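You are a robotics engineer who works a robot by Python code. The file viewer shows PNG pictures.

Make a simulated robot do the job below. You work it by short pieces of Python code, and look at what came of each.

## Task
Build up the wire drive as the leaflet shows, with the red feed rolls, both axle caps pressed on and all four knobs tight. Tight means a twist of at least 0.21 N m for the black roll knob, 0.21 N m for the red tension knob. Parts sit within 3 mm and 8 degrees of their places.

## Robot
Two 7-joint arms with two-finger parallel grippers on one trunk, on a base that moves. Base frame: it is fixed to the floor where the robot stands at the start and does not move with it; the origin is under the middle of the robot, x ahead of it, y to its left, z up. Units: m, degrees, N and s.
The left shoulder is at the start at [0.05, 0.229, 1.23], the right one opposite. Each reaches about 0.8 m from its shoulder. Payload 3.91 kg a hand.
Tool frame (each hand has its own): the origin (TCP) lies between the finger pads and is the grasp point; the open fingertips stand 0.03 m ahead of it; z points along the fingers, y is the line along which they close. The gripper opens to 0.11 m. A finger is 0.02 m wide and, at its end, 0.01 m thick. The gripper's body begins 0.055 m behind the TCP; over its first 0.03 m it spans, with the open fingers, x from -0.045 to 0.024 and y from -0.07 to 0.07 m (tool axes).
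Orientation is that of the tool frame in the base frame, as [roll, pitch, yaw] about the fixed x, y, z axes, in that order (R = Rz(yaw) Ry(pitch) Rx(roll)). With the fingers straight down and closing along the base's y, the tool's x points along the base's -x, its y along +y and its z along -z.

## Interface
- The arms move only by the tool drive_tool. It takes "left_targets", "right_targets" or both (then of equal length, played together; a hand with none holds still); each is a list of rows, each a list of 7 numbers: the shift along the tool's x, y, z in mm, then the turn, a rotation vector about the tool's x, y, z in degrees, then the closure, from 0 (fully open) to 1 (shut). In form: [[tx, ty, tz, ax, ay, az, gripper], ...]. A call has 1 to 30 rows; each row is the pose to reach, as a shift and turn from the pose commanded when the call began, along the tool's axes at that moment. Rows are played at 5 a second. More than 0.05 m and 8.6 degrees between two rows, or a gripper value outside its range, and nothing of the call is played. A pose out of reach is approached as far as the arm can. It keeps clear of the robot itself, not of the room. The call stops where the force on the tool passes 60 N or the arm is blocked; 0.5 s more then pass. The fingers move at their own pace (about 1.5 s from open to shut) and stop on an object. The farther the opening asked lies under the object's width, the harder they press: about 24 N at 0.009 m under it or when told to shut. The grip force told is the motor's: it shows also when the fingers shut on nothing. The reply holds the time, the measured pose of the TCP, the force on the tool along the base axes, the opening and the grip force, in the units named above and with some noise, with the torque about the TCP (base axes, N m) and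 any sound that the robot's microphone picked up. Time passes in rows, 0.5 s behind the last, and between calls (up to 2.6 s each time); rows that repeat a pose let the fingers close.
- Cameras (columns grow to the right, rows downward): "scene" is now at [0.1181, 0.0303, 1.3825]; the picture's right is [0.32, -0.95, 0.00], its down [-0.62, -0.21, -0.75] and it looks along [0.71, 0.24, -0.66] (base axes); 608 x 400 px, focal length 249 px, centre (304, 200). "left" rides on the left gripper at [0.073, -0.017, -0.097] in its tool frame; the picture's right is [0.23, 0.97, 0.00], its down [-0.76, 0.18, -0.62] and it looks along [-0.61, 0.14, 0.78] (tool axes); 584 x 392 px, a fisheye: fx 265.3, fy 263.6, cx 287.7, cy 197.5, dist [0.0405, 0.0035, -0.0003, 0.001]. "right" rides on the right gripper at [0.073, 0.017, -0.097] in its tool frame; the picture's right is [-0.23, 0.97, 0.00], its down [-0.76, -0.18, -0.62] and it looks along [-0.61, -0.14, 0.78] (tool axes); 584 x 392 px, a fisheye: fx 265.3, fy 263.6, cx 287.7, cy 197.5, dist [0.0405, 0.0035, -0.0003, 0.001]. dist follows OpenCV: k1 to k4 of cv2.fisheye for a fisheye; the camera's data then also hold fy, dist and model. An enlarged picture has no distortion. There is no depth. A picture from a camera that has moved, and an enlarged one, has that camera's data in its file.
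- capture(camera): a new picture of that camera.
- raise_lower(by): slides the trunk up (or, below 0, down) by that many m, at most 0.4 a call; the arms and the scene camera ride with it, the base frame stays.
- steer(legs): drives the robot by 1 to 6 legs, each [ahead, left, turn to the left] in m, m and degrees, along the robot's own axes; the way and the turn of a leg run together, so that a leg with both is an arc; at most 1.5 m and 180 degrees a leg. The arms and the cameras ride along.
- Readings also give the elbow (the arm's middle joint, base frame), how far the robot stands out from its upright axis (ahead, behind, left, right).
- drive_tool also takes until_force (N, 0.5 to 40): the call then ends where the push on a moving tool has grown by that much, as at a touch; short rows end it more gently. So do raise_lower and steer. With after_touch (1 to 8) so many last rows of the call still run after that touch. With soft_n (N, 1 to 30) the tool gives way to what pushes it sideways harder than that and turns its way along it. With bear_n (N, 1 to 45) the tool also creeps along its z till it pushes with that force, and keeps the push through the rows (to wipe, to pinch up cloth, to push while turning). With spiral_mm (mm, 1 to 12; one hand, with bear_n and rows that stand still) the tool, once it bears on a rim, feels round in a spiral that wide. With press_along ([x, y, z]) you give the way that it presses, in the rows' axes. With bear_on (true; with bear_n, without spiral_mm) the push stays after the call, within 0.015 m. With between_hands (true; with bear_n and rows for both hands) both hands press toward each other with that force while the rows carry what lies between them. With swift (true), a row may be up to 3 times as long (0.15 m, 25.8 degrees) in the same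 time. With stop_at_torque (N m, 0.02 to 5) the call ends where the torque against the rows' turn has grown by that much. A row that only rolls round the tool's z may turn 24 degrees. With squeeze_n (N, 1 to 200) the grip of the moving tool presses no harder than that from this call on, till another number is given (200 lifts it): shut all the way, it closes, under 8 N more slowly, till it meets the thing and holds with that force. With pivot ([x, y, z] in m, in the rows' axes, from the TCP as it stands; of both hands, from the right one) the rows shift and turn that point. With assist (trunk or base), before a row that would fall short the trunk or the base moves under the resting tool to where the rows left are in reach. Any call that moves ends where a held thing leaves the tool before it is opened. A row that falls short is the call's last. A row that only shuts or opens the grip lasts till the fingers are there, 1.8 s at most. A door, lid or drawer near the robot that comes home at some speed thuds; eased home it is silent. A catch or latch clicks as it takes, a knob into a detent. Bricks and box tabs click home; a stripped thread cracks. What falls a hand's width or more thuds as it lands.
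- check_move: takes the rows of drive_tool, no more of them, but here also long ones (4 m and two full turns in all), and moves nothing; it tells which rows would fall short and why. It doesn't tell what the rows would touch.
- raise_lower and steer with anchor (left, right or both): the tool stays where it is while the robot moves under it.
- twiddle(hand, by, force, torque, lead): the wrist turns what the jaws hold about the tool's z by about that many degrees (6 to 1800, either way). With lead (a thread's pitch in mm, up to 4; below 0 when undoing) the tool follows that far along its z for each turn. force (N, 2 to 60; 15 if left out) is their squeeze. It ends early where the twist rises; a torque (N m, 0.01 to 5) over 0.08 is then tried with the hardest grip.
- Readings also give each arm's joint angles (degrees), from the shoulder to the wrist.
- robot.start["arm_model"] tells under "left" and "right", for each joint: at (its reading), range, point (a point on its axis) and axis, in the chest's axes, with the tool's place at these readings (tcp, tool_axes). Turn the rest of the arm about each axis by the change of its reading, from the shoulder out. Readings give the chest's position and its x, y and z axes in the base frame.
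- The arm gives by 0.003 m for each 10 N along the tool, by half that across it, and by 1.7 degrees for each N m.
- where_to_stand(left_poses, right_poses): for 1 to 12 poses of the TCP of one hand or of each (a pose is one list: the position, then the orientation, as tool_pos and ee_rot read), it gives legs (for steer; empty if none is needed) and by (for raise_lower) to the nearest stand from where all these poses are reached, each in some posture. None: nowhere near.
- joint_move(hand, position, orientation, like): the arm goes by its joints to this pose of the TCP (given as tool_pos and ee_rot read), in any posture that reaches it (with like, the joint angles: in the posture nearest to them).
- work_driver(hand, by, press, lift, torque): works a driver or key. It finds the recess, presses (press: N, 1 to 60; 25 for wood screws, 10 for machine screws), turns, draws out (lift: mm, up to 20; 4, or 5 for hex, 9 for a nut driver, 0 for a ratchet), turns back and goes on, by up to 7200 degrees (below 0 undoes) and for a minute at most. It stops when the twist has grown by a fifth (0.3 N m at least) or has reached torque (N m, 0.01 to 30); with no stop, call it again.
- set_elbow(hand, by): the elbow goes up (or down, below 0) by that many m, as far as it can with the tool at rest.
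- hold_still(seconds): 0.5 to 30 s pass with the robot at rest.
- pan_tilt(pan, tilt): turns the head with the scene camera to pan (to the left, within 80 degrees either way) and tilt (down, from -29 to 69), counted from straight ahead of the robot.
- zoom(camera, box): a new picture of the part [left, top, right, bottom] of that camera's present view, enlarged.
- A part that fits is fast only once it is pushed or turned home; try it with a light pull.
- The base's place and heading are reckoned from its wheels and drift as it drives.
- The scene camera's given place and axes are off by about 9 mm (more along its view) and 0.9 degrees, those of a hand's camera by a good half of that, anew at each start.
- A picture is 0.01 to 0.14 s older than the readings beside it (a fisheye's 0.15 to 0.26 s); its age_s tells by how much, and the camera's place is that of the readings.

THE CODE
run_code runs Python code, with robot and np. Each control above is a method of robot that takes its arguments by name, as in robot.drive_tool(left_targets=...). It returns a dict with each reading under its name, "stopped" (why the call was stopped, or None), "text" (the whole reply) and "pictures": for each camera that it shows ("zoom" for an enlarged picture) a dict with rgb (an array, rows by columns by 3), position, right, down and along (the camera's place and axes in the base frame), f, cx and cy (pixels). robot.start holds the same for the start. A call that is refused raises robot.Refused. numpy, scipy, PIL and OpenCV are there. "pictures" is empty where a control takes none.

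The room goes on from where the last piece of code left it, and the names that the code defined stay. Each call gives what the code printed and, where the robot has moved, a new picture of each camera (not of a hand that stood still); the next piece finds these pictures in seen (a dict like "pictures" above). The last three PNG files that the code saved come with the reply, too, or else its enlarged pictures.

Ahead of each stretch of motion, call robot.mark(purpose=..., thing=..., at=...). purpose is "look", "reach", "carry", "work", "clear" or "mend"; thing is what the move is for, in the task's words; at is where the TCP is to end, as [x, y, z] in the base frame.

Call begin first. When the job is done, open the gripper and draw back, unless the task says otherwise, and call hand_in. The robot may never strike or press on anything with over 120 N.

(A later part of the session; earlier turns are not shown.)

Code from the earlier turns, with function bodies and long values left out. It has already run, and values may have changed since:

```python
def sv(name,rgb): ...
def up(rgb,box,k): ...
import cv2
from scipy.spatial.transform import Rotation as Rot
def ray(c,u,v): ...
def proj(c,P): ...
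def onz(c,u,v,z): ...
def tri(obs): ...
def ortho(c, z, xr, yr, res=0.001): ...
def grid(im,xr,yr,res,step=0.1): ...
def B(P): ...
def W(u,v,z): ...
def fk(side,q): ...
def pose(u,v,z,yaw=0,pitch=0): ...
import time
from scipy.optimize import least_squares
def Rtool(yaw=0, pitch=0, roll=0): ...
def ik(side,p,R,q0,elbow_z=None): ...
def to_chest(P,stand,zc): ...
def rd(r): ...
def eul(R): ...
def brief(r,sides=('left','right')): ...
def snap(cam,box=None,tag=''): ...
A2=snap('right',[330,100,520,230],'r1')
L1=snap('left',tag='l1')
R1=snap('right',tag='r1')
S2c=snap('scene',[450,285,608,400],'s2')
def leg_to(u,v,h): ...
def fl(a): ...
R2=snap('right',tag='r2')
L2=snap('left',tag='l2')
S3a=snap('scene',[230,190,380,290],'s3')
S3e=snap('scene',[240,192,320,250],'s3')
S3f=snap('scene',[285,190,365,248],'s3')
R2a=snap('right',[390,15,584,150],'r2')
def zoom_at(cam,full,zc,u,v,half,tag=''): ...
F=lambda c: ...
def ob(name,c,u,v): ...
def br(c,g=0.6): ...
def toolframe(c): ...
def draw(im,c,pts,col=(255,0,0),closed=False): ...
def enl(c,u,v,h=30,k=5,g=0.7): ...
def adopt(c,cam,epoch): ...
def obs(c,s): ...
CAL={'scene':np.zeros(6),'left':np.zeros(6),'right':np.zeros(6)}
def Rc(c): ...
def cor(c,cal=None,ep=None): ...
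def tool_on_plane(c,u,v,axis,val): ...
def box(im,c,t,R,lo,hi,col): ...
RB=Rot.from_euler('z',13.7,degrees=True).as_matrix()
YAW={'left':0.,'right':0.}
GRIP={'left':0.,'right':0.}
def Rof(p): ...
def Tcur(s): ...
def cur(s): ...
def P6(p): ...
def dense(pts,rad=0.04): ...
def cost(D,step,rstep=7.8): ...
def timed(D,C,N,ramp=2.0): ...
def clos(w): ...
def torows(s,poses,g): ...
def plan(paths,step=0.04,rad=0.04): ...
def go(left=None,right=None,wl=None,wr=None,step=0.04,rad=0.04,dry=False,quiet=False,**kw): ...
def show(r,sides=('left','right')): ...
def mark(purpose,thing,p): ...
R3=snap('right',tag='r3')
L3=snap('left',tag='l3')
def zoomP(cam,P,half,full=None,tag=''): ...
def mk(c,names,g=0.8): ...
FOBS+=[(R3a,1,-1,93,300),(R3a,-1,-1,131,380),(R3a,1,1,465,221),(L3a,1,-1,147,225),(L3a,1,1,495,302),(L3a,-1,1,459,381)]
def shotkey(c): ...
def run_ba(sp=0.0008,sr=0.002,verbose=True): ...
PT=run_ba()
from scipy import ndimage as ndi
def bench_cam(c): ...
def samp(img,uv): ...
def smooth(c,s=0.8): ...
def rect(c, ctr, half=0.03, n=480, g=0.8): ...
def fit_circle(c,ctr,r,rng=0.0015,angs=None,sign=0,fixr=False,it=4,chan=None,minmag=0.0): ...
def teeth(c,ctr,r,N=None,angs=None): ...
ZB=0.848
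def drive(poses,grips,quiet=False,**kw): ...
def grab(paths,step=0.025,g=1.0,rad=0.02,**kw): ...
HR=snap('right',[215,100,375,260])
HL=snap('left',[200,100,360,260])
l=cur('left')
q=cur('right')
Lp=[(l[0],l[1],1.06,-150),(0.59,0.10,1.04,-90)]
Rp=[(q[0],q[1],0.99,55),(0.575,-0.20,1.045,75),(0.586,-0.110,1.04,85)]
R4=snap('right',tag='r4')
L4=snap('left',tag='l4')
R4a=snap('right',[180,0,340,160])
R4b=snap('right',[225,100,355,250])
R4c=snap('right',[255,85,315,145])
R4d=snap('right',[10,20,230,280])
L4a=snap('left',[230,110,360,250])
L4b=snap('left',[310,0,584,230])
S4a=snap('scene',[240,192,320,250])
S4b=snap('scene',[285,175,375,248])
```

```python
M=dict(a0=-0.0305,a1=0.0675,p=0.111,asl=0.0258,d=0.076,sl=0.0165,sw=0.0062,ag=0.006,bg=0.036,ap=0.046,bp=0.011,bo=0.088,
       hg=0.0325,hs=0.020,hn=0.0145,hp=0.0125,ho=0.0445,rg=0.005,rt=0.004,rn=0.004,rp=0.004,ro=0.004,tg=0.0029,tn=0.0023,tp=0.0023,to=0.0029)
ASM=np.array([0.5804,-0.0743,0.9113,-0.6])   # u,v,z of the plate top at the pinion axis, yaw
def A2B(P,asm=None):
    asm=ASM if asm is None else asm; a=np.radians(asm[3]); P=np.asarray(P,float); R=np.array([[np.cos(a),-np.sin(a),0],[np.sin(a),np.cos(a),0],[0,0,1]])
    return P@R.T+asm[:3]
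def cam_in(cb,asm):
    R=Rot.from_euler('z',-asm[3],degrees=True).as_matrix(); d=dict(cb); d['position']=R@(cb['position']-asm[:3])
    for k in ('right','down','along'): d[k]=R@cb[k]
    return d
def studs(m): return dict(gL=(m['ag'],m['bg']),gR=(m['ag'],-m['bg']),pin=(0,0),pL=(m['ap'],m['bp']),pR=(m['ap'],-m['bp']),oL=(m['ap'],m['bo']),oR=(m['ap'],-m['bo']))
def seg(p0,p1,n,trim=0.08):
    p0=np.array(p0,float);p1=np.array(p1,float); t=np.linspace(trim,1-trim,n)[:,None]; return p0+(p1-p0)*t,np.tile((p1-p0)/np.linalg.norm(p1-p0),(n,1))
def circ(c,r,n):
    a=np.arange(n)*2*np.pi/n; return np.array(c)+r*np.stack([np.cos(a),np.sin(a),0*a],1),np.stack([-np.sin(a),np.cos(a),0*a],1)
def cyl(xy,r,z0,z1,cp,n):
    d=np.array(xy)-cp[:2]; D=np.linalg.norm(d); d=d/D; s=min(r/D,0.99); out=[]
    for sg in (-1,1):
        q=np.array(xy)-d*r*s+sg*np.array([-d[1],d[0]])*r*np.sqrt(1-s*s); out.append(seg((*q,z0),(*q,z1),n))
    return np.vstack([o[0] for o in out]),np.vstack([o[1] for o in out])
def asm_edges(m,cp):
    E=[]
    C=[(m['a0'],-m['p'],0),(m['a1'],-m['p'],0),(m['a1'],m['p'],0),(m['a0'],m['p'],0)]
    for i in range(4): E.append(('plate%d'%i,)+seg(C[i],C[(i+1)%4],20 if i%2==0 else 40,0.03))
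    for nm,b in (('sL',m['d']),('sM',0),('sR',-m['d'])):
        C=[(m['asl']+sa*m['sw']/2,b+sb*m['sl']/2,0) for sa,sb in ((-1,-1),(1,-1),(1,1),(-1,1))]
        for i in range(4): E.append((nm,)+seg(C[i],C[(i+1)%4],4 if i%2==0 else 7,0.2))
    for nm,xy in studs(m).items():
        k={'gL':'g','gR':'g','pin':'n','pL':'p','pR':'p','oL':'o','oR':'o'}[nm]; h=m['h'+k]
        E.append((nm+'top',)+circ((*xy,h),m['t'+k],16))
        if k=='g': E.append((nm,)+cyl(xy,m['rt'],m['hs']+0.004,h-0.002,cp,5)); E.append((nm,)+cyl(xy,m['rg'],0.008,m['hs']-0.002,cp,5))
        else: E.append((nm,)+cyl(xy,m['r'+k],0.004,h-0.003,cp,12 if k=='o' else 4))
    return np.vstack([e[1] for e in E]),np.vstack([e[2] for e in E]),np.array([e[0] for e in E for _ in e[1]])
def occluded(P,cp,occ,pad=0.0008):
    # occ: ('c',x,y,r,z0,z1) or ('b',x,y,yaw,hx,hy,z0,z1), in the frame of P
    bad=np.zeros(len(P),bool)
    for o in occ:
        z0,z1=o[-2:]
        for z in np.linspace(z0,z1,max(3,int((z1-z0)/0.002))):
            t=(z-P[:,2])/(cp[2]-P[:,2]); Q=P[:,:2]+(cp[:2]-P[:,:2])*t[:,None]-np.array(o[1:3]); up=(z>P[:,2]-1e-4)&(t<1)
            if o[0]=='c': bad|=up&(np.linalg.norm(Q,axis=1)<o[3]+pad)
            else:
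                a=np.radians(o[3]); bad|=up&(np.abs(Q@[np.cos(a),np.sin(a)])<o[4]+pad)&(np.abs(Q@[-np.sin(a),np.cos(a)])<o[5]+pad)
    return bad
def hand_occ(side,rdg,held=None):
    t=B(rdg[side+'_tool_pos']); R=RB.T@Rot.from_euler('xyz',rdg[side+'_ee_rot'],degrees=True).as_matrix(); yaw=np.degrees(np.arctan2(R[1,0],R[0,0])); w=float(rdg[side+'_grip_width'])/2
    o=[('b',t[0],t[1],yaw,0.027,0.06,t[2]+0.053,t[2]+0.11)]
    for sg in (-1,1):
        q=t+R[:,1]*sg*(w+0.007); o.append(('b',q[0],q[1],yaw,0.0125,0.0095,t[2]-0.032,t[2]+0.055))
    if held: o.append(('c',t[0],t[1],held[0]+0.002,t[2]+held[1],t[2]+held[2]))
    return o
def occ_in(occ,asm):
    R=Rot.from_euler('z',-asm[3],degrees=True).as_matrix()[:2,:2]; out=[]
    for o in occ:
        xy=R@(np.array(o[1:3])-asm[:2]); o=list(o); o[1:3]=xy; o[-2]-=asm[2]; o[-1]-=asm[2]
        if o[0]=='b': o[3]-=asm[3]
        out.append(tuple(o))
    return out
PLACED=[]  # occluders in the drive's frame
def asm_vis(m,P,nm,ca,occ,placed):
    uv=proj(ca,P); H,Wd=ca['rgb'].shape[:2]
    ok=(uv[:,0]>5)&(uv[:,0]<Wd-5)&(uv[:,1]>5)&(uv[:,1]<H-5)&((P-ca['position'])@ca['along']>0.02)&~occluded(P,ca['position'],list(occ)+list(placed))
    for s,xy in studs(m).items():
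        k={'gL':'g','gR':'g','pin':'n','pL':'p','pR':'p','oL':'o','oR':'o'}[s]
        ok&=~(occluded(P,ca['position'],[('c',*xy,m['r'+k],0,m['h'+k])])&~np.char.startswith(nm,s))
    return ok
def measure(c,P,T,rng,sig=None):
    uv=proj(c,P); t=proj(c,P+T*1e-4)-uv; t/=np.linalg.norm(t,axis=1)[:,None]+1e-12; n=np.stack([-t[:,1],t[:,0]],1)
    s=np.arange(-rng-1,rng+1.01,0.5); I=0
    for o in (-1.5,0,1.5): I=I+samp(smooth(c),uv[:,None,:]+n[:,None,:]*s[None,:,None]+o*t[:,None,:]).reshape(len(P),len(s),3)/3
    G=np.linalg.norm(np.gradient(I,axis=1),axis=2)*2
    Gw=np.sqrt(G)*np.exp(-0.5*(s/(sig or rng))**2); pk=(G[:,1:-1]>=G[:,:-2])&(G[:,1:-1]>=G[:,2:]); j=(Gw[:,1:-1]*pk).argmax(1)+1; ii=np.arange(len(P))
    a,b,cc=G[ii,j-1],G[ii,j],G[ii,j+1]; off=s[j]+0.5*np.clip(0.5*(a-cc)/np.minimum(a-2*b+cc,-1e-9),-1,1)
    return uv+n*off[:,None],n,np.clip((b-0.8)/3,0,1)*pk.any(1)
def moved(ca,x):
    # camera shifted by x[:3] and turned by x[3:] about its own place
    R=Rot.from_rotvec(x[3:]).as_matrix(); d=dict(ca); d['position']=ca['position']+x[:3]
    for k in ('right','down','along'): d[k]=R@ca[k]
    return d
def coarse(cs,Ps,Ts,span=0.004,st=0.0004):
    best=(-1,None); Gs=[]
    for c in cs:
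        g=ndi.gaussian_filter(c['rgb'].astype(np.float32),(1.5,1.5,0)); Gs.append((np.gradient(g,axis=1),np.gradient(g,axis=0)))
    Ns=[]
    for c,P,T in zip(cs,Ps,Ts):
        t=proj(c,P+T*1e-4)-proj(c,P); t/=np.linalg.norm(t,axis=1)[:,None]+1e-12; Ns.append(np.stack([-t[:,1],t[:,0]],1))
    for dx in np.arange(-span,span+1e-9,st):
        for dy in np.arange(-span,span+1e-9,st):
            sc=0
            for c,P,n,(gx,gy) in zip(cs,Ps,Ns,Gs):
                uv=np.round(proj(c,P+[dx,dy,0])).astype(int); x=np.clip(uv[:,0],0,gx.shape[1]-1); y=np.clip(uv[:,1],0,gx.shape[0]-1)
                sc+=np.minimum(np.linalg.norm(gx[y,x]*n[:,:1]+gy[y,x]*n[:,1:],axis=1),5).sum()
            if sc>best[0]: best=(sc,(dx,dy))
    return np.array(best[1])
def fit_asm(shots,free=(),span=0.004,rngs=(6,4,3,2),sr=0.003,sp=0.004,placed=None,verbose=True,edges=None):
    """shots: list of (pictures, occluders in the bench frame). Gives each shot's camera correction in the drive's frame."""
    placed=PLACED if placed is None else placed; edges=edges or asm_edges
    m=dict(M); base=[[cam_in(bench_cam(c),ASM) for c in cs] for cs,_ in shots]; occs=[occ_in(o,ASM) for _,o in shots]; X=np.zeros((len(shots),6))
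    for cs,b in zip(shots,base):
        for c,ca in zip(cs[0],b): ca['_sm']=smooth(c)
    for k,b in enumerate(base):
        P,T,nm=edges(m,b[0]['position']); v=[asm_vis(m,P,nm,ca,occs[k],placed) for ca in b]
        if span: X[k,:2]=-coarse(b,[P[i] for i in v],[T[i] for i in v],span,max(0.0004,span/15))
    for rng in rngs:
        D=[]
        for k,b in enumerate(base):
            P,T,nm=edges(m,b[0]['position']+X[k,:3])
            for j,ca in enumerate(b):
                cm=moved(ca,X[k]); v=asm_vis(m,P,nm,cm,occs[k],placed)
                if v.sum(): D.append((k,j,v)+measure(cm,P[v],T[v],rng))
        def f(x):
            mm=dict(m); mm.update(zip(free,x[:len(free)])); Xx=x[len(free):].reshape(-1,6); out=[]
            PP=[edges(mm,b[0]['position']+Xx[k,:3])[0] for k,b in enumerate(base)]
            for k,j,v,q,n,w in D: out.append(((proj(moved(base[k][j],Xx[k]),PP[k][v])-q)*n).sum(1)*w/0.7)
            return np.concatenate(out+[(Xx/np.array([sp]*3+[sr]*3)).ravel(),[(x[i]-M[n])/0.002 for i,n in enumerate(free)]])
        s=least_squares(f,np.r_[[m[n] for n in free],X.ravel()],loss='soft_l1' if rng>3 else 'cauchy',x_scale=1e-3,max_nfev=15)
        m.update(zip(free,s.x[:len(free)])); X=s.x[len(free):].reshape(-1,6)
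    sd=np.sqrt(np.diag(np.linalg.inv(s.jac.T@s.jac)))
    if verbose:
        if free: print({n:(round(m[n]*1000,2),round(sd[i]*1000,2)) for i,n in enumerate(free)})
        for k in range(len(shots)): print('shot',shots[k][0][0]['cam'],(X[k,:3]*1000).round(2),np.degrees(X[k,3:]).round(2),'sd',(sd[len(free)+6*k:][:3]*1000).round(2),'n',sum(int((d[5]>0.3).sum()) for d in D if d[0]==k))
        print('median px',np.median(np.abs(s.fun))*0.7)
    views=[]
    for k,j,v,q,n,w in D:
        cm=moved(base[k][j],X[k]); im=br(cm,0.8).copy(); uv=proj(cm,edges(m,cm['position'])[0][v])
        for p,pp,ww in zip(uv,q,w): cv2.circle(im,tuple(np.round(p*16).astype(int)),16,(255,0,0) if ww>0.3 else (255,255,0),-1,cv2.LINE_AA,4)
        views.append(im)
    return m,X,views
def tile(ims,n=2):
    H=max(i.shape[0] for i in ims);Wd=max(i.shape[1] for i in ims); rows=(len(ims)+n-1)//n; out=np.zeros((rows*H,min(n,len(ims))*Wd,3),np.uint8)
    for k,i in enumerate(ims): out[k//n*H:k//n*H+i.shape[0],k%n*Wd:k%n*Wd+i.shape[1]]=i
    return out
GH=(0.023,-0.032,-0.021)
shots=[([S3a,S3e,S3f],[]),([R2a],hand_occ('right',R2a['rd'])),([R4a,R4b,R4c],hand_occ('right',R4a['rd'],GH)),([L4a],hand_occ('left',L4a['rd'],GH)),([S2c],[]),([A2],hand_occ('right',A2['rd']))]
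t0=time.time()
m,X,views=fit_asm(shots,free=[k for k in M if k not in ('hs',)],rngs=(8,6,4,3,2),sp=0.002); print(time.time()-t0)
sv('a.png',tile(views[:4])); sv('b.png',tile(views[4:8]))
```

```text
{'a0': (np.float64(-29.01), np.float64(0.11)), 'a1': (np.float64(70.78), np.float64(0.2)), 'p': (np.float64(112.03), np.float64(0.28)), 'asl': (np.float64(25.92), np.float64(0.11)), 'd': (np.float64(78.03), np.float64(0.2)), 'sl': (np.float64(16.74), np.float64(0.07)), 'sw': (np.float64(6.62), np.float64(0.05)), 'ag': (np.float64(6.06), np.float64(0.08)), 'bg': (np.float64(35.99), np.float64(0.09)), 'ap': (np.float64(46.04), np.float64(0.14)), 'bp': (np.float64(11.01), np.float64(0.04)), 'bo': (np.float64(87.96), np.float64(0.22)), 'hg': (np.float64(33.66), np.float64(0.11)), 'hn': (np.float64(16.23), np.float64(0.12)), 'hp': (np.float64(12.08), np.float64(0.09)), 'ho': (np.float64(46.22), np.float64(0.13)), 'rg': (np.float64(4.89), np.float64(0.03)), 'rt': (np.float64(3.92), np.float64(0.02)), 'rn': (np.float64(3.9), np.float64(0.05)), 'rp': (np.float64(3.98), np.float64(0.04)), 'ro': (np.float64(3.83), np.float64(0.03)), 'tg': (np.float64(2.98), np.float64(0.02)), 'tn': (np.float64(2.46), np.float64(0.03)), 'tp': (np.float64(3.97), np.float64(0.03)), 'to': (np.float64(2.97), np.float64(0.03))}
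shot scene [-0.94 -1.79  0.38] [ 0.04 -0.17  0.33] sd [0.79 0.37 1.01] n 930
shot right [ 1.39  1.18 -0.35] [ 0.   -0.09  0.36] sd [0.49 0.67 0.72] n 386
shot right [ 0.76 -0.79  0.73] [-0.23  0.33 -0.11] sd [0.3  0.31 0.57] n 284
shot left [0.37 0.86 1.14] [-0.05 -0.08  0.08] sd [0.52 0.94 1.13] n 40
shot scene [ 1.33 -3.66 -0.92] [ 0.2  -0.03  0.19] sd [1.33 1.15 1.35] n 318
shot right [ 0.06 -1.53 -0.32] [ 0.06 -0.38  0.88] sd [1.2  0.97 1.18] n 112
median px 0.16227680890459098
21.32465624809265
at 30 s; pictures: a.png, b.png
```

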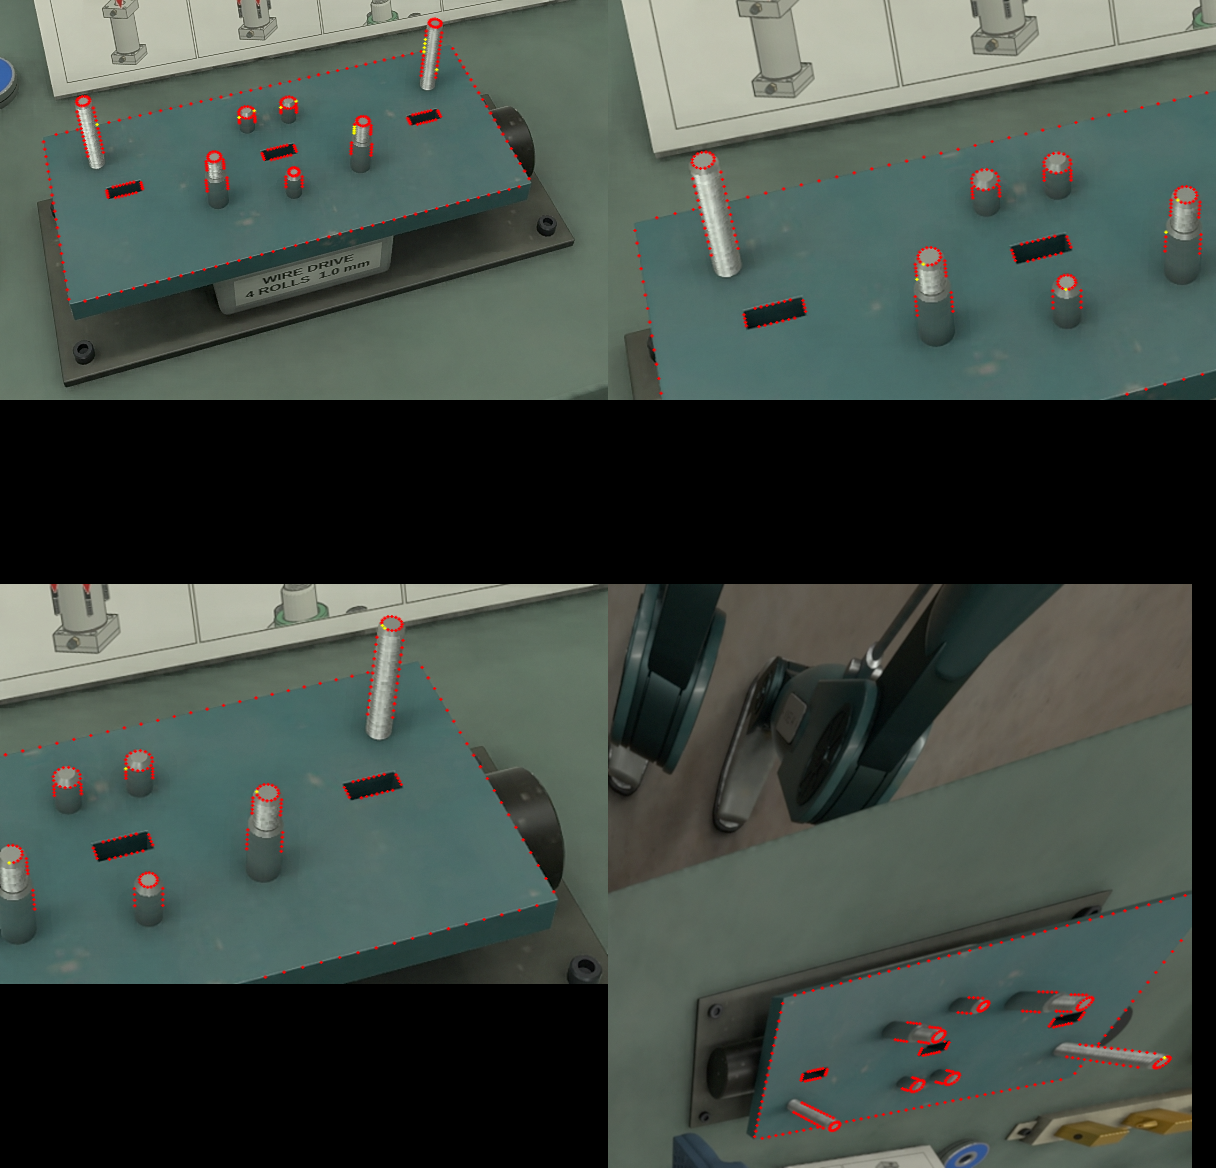

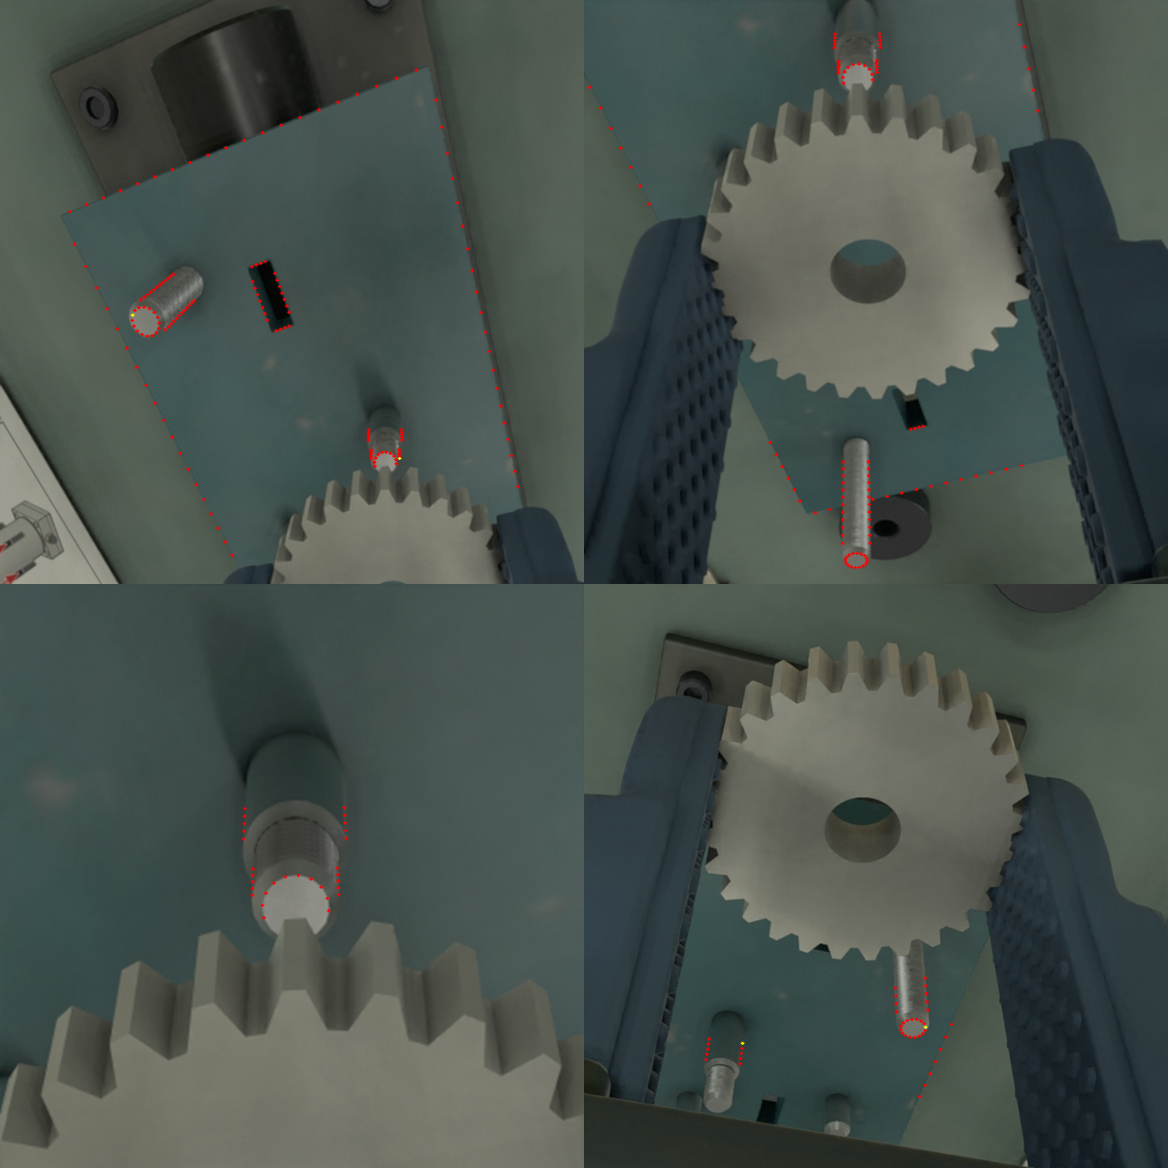

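```python
M.update(a0=-0.029,a1=0.071,p=0.112,asl=0.026,d=0.078,sl=0.0167,sw=0.0066,ag=0.006,bg=0.036,ap=0.046,bp=0.011,bo=0.088,hg=0.0336,hn=0.0162,hp=0.0136,ho=0.0462,rg=0.00493,rt=0.00393,rn=0.00393,rp=0.00395,ro=0.00388,tg=0.003,tn=0.0025,tp=0.0025,to=0.003)
ASM=np.array([0.5800,-0.0742,0.9110,-0.75])
def camA(c,X):
    ca=moved(cam_in(bench_cam(c),ASM),X); ca['_sm']=smooth(c); return ca
def toolA(side,X,c):
    # the hand's pose as the corrected camera implies it, in the drive's frame
    ca0=cam_in(bench_cam(c),ASM); p=cur(side); t=Rot.from_euler('z',-ASM[3],degrees=True).apply(p[:3]-ASM[:3])
    return Rot.from_rotvec(X[3:]).apply(t-ca0['position'])+ca0['position']+X[:3]
def tip_radius(c,ctr,N,angs,r0):
    _,ph=teeth(c,ctr,r0-0.0012,N); out=[]
    for k in range(N):
        a=ph+360*k/N
        if np.min(np.abs((a-np.asarray(angs)+180)%360-180))<360/N:
            t=np.linspace(r0-0.0015,r0+0.0015,61); e=np.array([np.cos(np.radians(a)),np.sin(np.radians(a)),0]); I=samp(smooth(c),proj(c,ctr+t[:,None]*e)).mean(1); out.append(t[np.gradient(I).argmin()])
    return np.array(out),ph
m,X,views=fit_asm([([R4a,R4b,R4c],hand_occ('right',R4a['rd'],GH))])
ca=camA(R4b,X[0]); tA=toolA('right',X[0],R4b); print('tool',tA)
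ctr,r,e=fit_circle(ca,tA-[0,0,0.0212],0.00527,sign=1); print(ctr,r,e,'rel tool',(ctr-tA)*1000)
az=np.degrees(np.arctan2(*(ctr-ca['position'])[1::-1]))
print(tip_radius(ca,ctr,28,az+np.arange(-40,41,5),0.023)); print(tip_radius(ca,ctr,28,az+180+np.arange(-40,41,5),0.023))
c2,r2,e2=fit_circle(ca,ctr-[0,0,0.010],r,angs=az+np.arange(-35,36,4),sign=0,fixr=True,rng=0.0008); print((c2-ctr)*1000,e2)
sv('a.png',rect(ca,ctr,0.03,600))
```

```text
shot right [-0.82 -0.62  0.23] [-0.24  0.08 -0.27] sd [0.17 0.1  0.11] n 284
median px 0.24723429089249976
tool [ 0.0047 -0.0356  0.1304]
[ 0.0039 -0.0378  0.1092] 0.00523886108443293 0.02421402694721474 rel tool [ -0.8022  -2.1525 -21.2   ]
(array([0.0228, 0.0228, 0.0228, 0.0228, 0.0228, 0.0229, 0.0229, 0.0229]), np.float64(-1.0997440559946718))
(array([0.0232, 0.0228, 0.0228, 0.0228, 0.0228, 0.0228, 0.0237, 0.0233]), np.float64(-1.0997440559946718))
[ -0.0335  -0.0281 -10.    ] 0.05068363211153539
at 30 s; pictures: a.png
```

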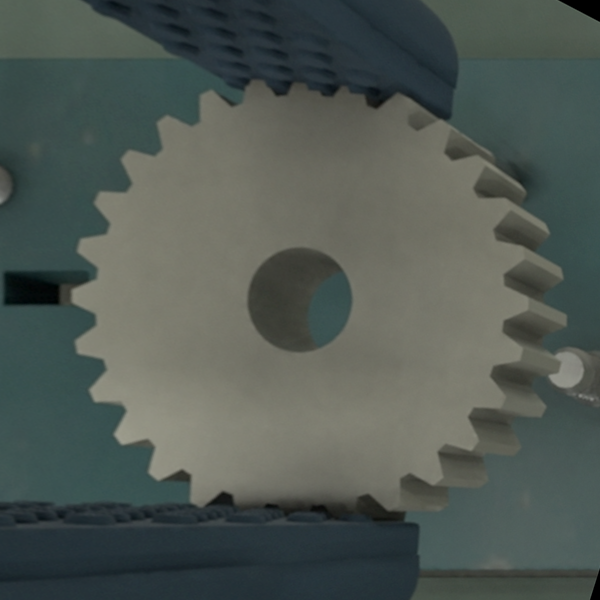

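```python
def shift(side,dA,dyaw=0,lean=(0,0)):
    p=cur(side); p[:3]+=Rot.from_euler('z',ASM[3],degrees=True).apply(dA); p[3]+=dyaw; p[4:]=lean; return p
d=np.array([0.006,-0.036,0.0340])-ctr-[0,0.0003,0]
p=shift('right',d); p1=p.copy(); p1[2]+=0.04
mark("carry","white gear",p)
r=go(right=[p1,p],step=0.022,rad=0.015)
R5a=snap('right',[120,0,420,150]); R5b=snap('right',[225,100,355,250]); R5c=snap('right',[260,140,316,196]); 
m,X,views=fit_asm([([R5a,R5b],hand_occ('right',R5a['rd'],GH))])
sv('a.png',tile(views+[br(R5c,0.8)]))
```

```text
t 31.1 stopped None base [0.1719, 0.0952, -11.8] chest 1.1574
  right [ 0.5869 -0.1094  0.966  85.2995 -0.3154 -0.1747] F [ 0.4858 -0.1184 -0.2   ] T [0.01, 0.0, 0.0] w 0.0421 23.1 q [90, 11, -90, 91, 90, -90, -31] elb [ 0.4  -0.34  1.16]
  >> right joints allow a turn about the tool's z of: [200.0, -140.0]
shot right [0.76 0.22 0.74] [ 0.11 -0.13  0.18] sd [0.29 0.24 0.16] n 132
median px 0.17915124282361766
at 31 s; pictures: scene, right, a.png
```

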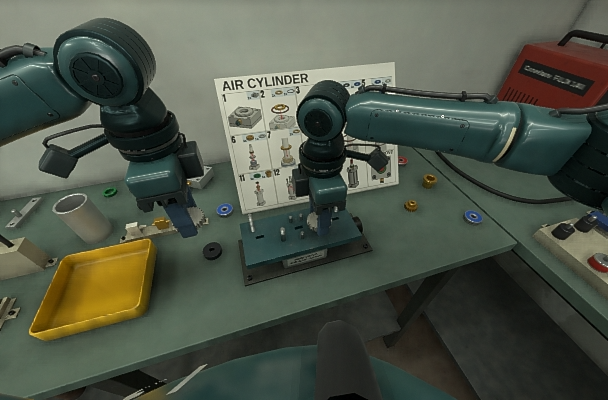

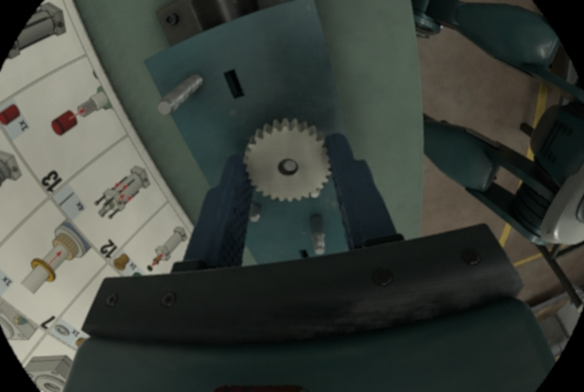

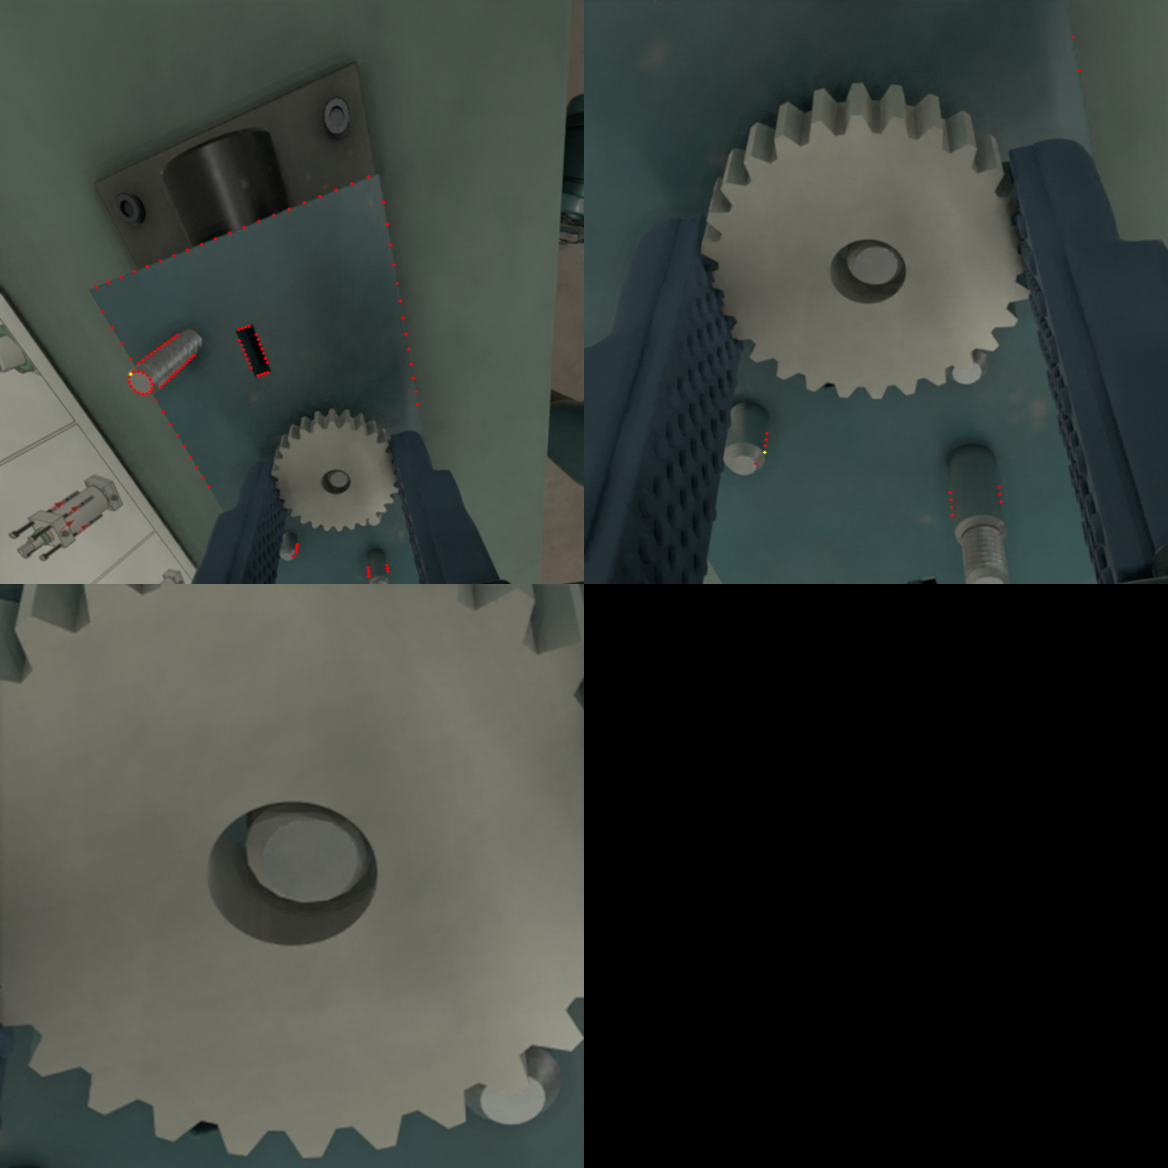

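```python
ca=camA(R5c,X[0]); cb5=camA(R5b,X[0])
# the held gear keeps its place in the camera: carry it over from the last view
ca4=camA(R4b,np.r_[np.array([-0.82,-0.62,0.23])/1000,np.radians([-0.24,0.08,-0.27])])
def tocam(ca,P): return np.array([(P-ca['position'])@ca[k] for k in ('right','down','along')])
def fromcam(ca,q): return ca['position']+q[0]*ca['right']+q[1]*ca['down']+q[2]*ca['along']
g=fromcam(ca,tocam(ca4,ctr)); print('gear',g,'true move',(g-ctr)*1000,'asked',d*1000)
g2,r2,e=fit_circle(ca,g,0.00525,sign=1); print(g2,r2,e)
st,rs,e=fit_circle(ca,[0.006,-0.036,0.0336],0.003,rng=0.0005,sign=-1); print('stud',st,rs,e)
print('tool',toolA('right',X[0],R5b), cur('right'))
for c in (R4b,R5b):
    t,R=toolframe(c); print((R.T@(c['position']-t)*1000).round(1))
```

```text
gear [ 0.007  -0.0356  0.0346] true move [  3.0739   2.1797 -74.6251] asked [  2.0968   1.5016 -75.2057]
[ 0.007  -0.0356  0.0346] 0.005244315747996818 0.0100231059427203
stud [ 0.0059 -0.0357  0.0336] 0.0030760442050403528 0.04890996268628483
tool [ 0.0081 -0.0347  0.0559] [ 0.5869 -0.1094  0.966  85.2995 -0.3154 -0.1747]
[ 75.2  17.5 -97.8]
[ 74.   18.3 -97.6]
at 31 s; pictures: none, as the robot has not moved
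```

```python
def insert(side,dA,depth,dyaw=0,F=5,lead=0.001,keep_lean=True,step=0.005,**kw):
    c0=cur(side); p=shift(side,[dA[0],dA[1],-lead],dyaw,c0[4:] if keep_lean else (0,0)); n=int(np.ceil((depth-lead)/step))
    P=[p]+[p-np.array([0,0,(depth-lead)*(k+1)/n,0,0,0]) for k in range(n)]
    r=drive({side:np.array(P)},{side:GRIP[side]},until_force=F,**kw); print('  went down %.1f mm of %.1f'%((c0[2]-cur(side)[2])*1000,depth*1000)); return r
mark("carry","white gear",cur('right')-[0,0,0.0246,0,0,0])
r=insert('right',(-0.0011,-0.0001),0.0256)
R6c=snap('right',[260,140,316,196]); R6a=snap('right',[120,0,420,150]); R6b=snap('right',[225,100,355,250]); sv('a.png',tile([br(R6c,0.8),br(R6b,0.8)]))
```

```text
t 33.2 stopped stopped in row 6 (right hand): the force on the tool changed by as much as was asked; the commanded pose now lies on the row's line, as far along as the tool got base [0.172, 0.0953, -11.8] chest 1.1609
  right [ 0.5855 -0.1095  0.9423 85.2995 -0.3154 -0.1747] F [ 0.6564 -0.2629  1.5   ] T [0.03, -0.04, 0.05] w 0.0421 23.3 q [88, 11, -93, 91, 88, -87, -30] elb [ 0.4  -0.34  1.15]
  >> right joints allow a turn about the tool's z of: [200.0, -140.0]
  >> stopped in row 6 (right hand): the force on the tool changed by as much as was asked; the commanded pose now lies on the row's line, as far along as the tool got
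  went down 23.7 mm of 25.6
at 33 s; pictures: scene, right, a.png
```

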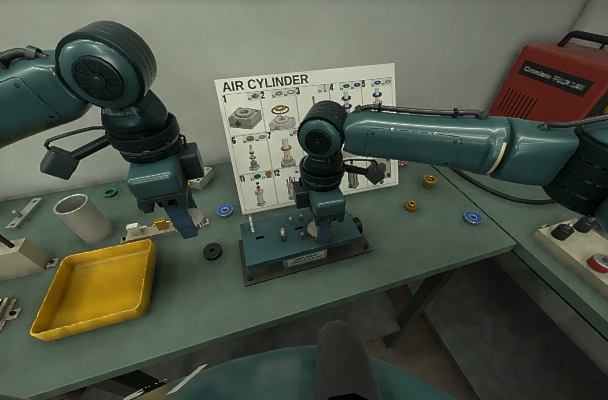

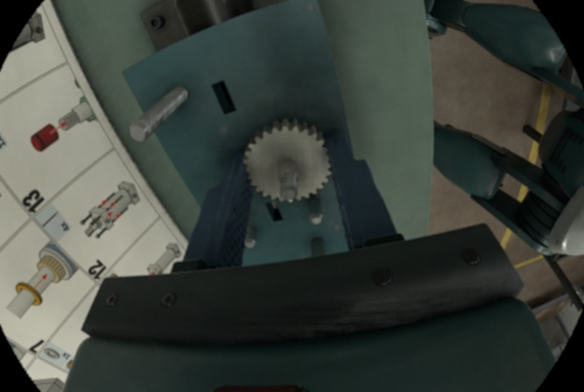

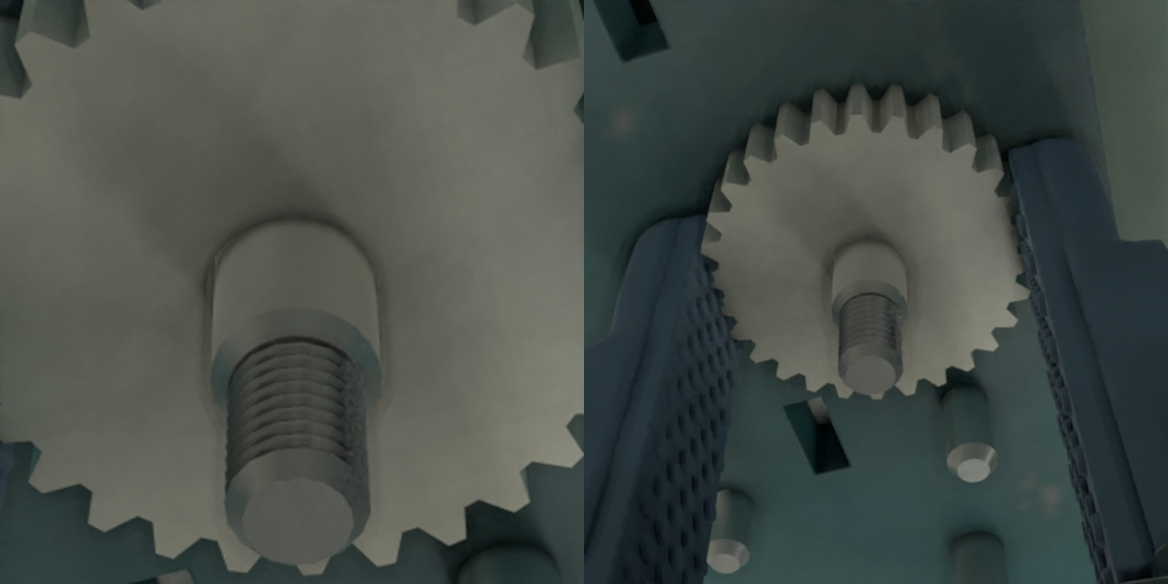

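```python
m,X,views=fit_asm([([R6a,R6b],hand_occ('right',R6a['rd'],GH))])
ca=camA(R6b,X[0]); g=fromcam(ca,tocam(ca4,ctr)); print('gear by old in-hand place',g,'tool',toolA('right',X[0],R6b))
az=np.degrees(np.arctan2(*(g-ca['position'])[1::-1]))
gc=np.array([0.006,-0.036,0.010])
print(tip_radius(ca,gc,28,az+np.arange(-40,41,5),0.023)); print(tip_radius(ca,gc,28,az+180+np.arange(-40,41,5),0.023))
def release(side,w,path,step=0.04,rad=0.03,other=None,wo=None,w2=None,**kw):
    paths={side:path}
    if other: paths.update(other)
    PP=plan(paths,step,rad); P={s:np.vstack([cur(s),PP[s]]) for s in PP}; G={s:[GRIP[s]]*len(P[s]) for s in P}
    G[side]=[clos(w)]*len(P[side])
    if w2 is not None:
        z0=P[side][0][2]; k=next((i for i,p in enumerate(P[side]) if p[2]>z0+0.05),len(P[side])-1)+1; G[side][k:]=[clos(w2)]*(len(P[side])-k)
    if wo is not None:
        for s in other: G[s]=[GRIP[s]]+[clos(wo)]*(len(P[s])-1)
    return drive(P,G,**kw)
q=cur('right'); pn=B(PT['pinion'])
Rp=[(q[0],q[1],1.01,85),(pn[0],pn[1]+0.03,1.0,70),(pn[0],pn[1],0.935,65)]
if go(right=Rp,rad=0.03,dry=True):
    mark("reach","brass pinion",Rp[-1]); r=release('right',0.054,Rp,w2=0.036)
    R7=snap('right'); R7a=zoomP('right',PT['pinion'],36,R7); sv('a.png',mk(R7a,['pinion']))
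```

```text
shot right [ 1.83 -0.43 -0.12] [ 0.28 -0.01  0.24] sd [0.12 0.1  0.07] n 271
median px 0.3077787029572934
gear by old in-hand place [ 0.0061 -0.036   0.0106] tool [ 0.0075 -0.0351  0.0315]
(array([0.0234, 0.0234, 0.0234, 0.0234, 0.0234, 0.0234, 0.0234, 0.0233]), np.float64(-0.5669034324913736))
(array([0.0232, 0.0226, 0.0239, 0.0226, 0.0226, 0.0226, 0.0239, 0.0236]), np.float64(-0.5669034324913736))
11 rows: every row is in reach
t 36.3 stopped None base [0.1719, 0.0952, -11.8] chest 1.1571
  right [ 0.6275 -0.372   0.9339 65.1995  0.3562  0.0557] F [-0.1518  1.0663  0.2   ] T [0.0, 0.03, 0.0] w 0.036 0.1 q [87, 30, -91, 68, 88, -86, -53] elb [ 0.33 -0.42  1.14]
  >> right joints allow a turn about the tool's z of: [220.0, -120.0]
at 36 s; pictures: scene, right, a.png
```

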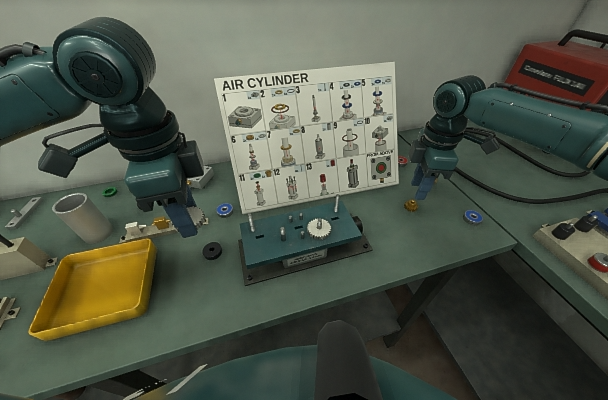

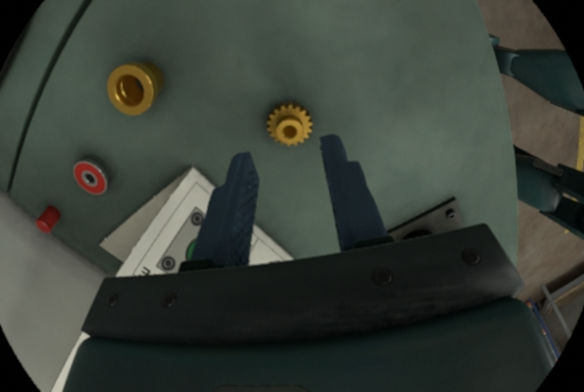

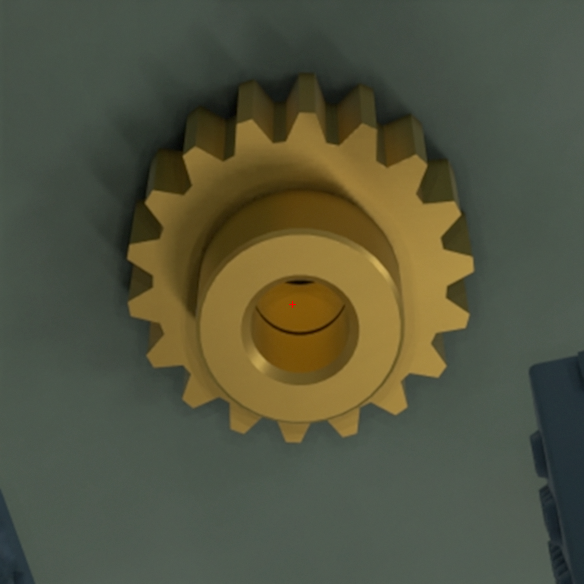

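```python
cb=bench_cam(R7a); p0=onz(cb,300,328,ZB+0.018)
hub,rb,e=fit_circle(cb,p0,0.0048,rng=0.0005); print(hub,rb,e)
az=np.degrees(np.arctan2(*(hub-cb['position'])[1::-1]))
print(fit_circle(cb,hub,0.0088,rng=0.0006,sign=-1))
for dz in (0.007,0.008,0.009,0.010):
    print(dz,teeth(cb,hub-[0,0,dz],0.014),tip_radius(cb,hub-[0,0,dz],18,az+np.arange(-50,51,5),0.015)[0],tip_radius(cb,hub-[0,0,dz],18,az+180+np.arange(-50,51,5),0.015)[0])
sv('a.png',np.hstack([rect(cb,hub,0.02,500),rect(cb,hub-[0,0,0.008],0.02,500)]))
```

```text
[ 0.6292 -0.3692  0.866 ] 0.005144109832323719 0.008255682975005538
(array([ 0.6292, -0.3693,  0.866 ]), np.float64(0.00870555244691578), 0.017098069790635228)
0.007 (17, np.float64(7.30433380497167)) [0.0143 0.0141 0.0146 0.0145 0.0146 0.0148 0.015 ] [0.016  0.0163 0.0164 0.0165 0.0165 0.0162 0.0152]
0.008 (18, np.float64(-9.83683046517434)) [0.0154 0.0152 0.0152 0.0151 0.0151 0.0152 0.0154] [0.0159 0.016  0.0161 0.0162 0.0161 0.0161 0.0159]
0.009 (18, np.float64(9.984271273772865)) [0.0157 0.0157 0.0156 0.0156 0.0157 0.0157 0.0157] [0.0158 0.0158 0.0158 0.0158 0.0158 0.0158 0.0158]
0.01 (18, np.float64(9.818014822892389)) [0.0161 0.0162 0.0161 0.0161 0.0161 0.016  0.016 ] [0.0157 0.0156 0.0155 0.0155 0.0155 0.0156 0.0156]
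at 36 s; pictures: a.png
```

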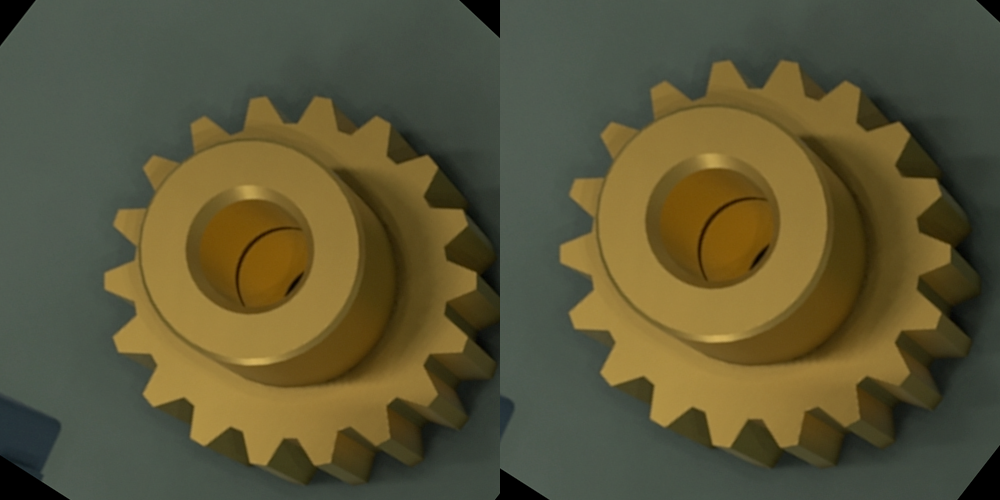

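```python
TC={}
for s,cs,H in (('right',(R1,R2,R3,R4,R5b,R6b,R7),HR),('left',(L1,L2,L3,L4,HL),HL)):
    Rm=Rot.from_matrix([toolframe(c)[1].T@Rc(c) for c in cs]).mean().as_matrix()@Rot.from_rotvec(CAL[s][3:]).as_matrix()
    def camT(c,p): d=dict(c); d.update(position=p,right=Rm[:,0],down=Rm[:,1],along=Rm[:,2]); return d
    p0=np.array([0.073,0.017 if s=='right' else -0.017,-0.097])+Rm@CAL[s][:3]
    cH=camT(H,p0); cH['_sm']=smooth(H); gq,gr,_=fit_circle(cH,onz(cH,*((265,255) if s=='right' else (338,253)),0.0215),0.00525,sign=1); uvH=proj(cH,gq)
    def f(x):
        out=[(proj(camT(c,x[:3]),np.array([sx*0.0097,sy*(c['rd'][s+'_grip_width']/2+x[3]),0.03]))-(u,v))/(c['f']/400) for c,sx,sy,u,v in FOBS if c['cam']==s]
        return np.concatenate(out+[[onz(camT(H,x[:3]),*uvH,0.0218)[1]/0.0002]])
    so=least_squares(f,np.r_[p0,0.0007],x_scale=1e-3); TC[s]=(so.x[:3],Rm); print(s,p0,so.x,np.round(so.fun,1)); cH=camT(H,so.x[:3]); cH['_sm']=smooth(H)
    print('  gear in hand',fit_circle(cH,onz(cH,*uvH,0.0218),0.00525,sign=1))
def bench_cam(c):
    d=dict(c); d['_sm']=smooth(c)
    if c['cam']=='scene' or c['rd'] is None:
        cc=cor(c)
        for k in ('position','right','down','along'): d[k]=RB.T@cc[k]
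    else:
        t,R=toolframe(c); p,Rm=TC[c['cam']]; Q=RB.T@R@Rm; d.update(position=RB.T@(t+R@p),right=Q[:,0],down=Q[:,1],along=Q[:,2])
    return d
def by_size(cb,uv,z,r,**kw):
    """a level circle of known radius r seen near pixel uv: its centre, with the height from its size"""
    P=onz(cb,*uv,z)
    for _ in range(3):
        P,rr,e=fit_circle(cb,P,r,**kw); P=cb['position']+(P-cb['position'])*r/rr
    return P,e
cb=bench_cam(R7a); hub,e=by_size(cb,(300,328),0.867,0.00857,rng=0.0007,sign=-1); print(hub,e,cur('right'))
```

```text
right [ 0.071   0.0159 -0.0925] [ 0.0723  0.0165 -0.0948  0.0012] [-0.2 -0.2 -0.2 -0.1 -0.4  0.1 -0.2 -0.1  0.3 -0.2 -0.4  1.1  0.  -0.2 -0.6]
  gear in hand (array([-0.    , -0.0001,  0.0218]), np.float64(0.00532224083191295), 0.02263736889586005)
left [ 0.076  -0.0186 -0.1007] [ 0.076  -0.0195 -0.1027  0.001 ] [ 0.   0.  -0.4  0.3 -0.   0.4 -0.2 -0.1  0.2 -0.1 -0.1  0.   0.2 -0.6 -0.1]
  gear in hand (array([ 0.    , -0.    ,  0.0218]), np.float64(0.005335987514214773), 0.017673991631444563)
[ 0.6267 -0.3717  0.8697] 0.01862646293140679 [ 0.6275 -0.372   0.9339 65.1995  0.3562  0.0557]
at 36 s; pictures: none, as the robot has not moved
```

```python
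Rp=[(hub[0],hub[1],hub[2]+0.0225,65)]
mark("reach","brass pinion",Rp[-1]); r=grab({'right':Rp})
def tool_cam(c):
    d=dict(c); p,Rm=TC[c['cam']]; d.update(position=p,right=Rm[:,0],down=Rm[:,1],along=Rm[:,2]); d['_sm']=smooth(c); return d
H1=snap('right',[240,120,336,216]); ct=tool_cam(H1)
hq,e=by_size(ct,proj(ct,np.array([0,0,0.0225])),0.0225,0.00857,rng=0.001,sign=-1,angs=np.r_[-60:61:4,120:241:4]); print(hq,e)
sv('a.png',br(H1,0.8))
if 0.012<r['right_grip_width']<0.02 and abs(hq[2]-0.0225)<0.003:
    q=cur('right'); T=A2B([0,0,M['hn']+0.008+0.019+hq[2]])
    Rp=[(q[0],q[1],1.0,68),(T[0],T[1]-0.03,1.01,80),(T[0],T[1],T[2],80)]
    mark("carry","brass pinion",Rp[-1]); r=go(right=Rp,rad=0.03)
```

```text
t 38.2 stopped None base [0.1719, 0.0952, -11.8] chest 1.157
  right [ 0.6281 -0.3711  0.8939 64.6997 -0.2614 -0.3189] F [0.4597 0.1967 0.8   ] T [-0.01, -0.01, -0.02] w 0.0171 24.0 q [83, 28, -92, 65, 86, -83, -53] elb [ 0.33 -0.41  1.12]
  >> right joints allow a turn about the tool's z of: [220.0, -110.0]
[0.0005 0.0003 0.0225] 0.06032676433317432
t 41.2 stopped None base [0.1719, 0.0952, -11.8] chest 1.1562
  right [ 0.5788 -0.0738  0.9778 80.1005 -0.2611  0.2486] F [ 0.5095 -0.0213 -0.7   ] T [0.0, 0.02, -0.01] w 0.0171 24.0 q [92, 7, -90, 92, 92, -90, -21] elb [ 0.41 -0.32  1.17]
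  >> right joints allow a turn about the tool's z of: [190.0, -150.0]
at 41 s; pictures: scene, right, a.png
```

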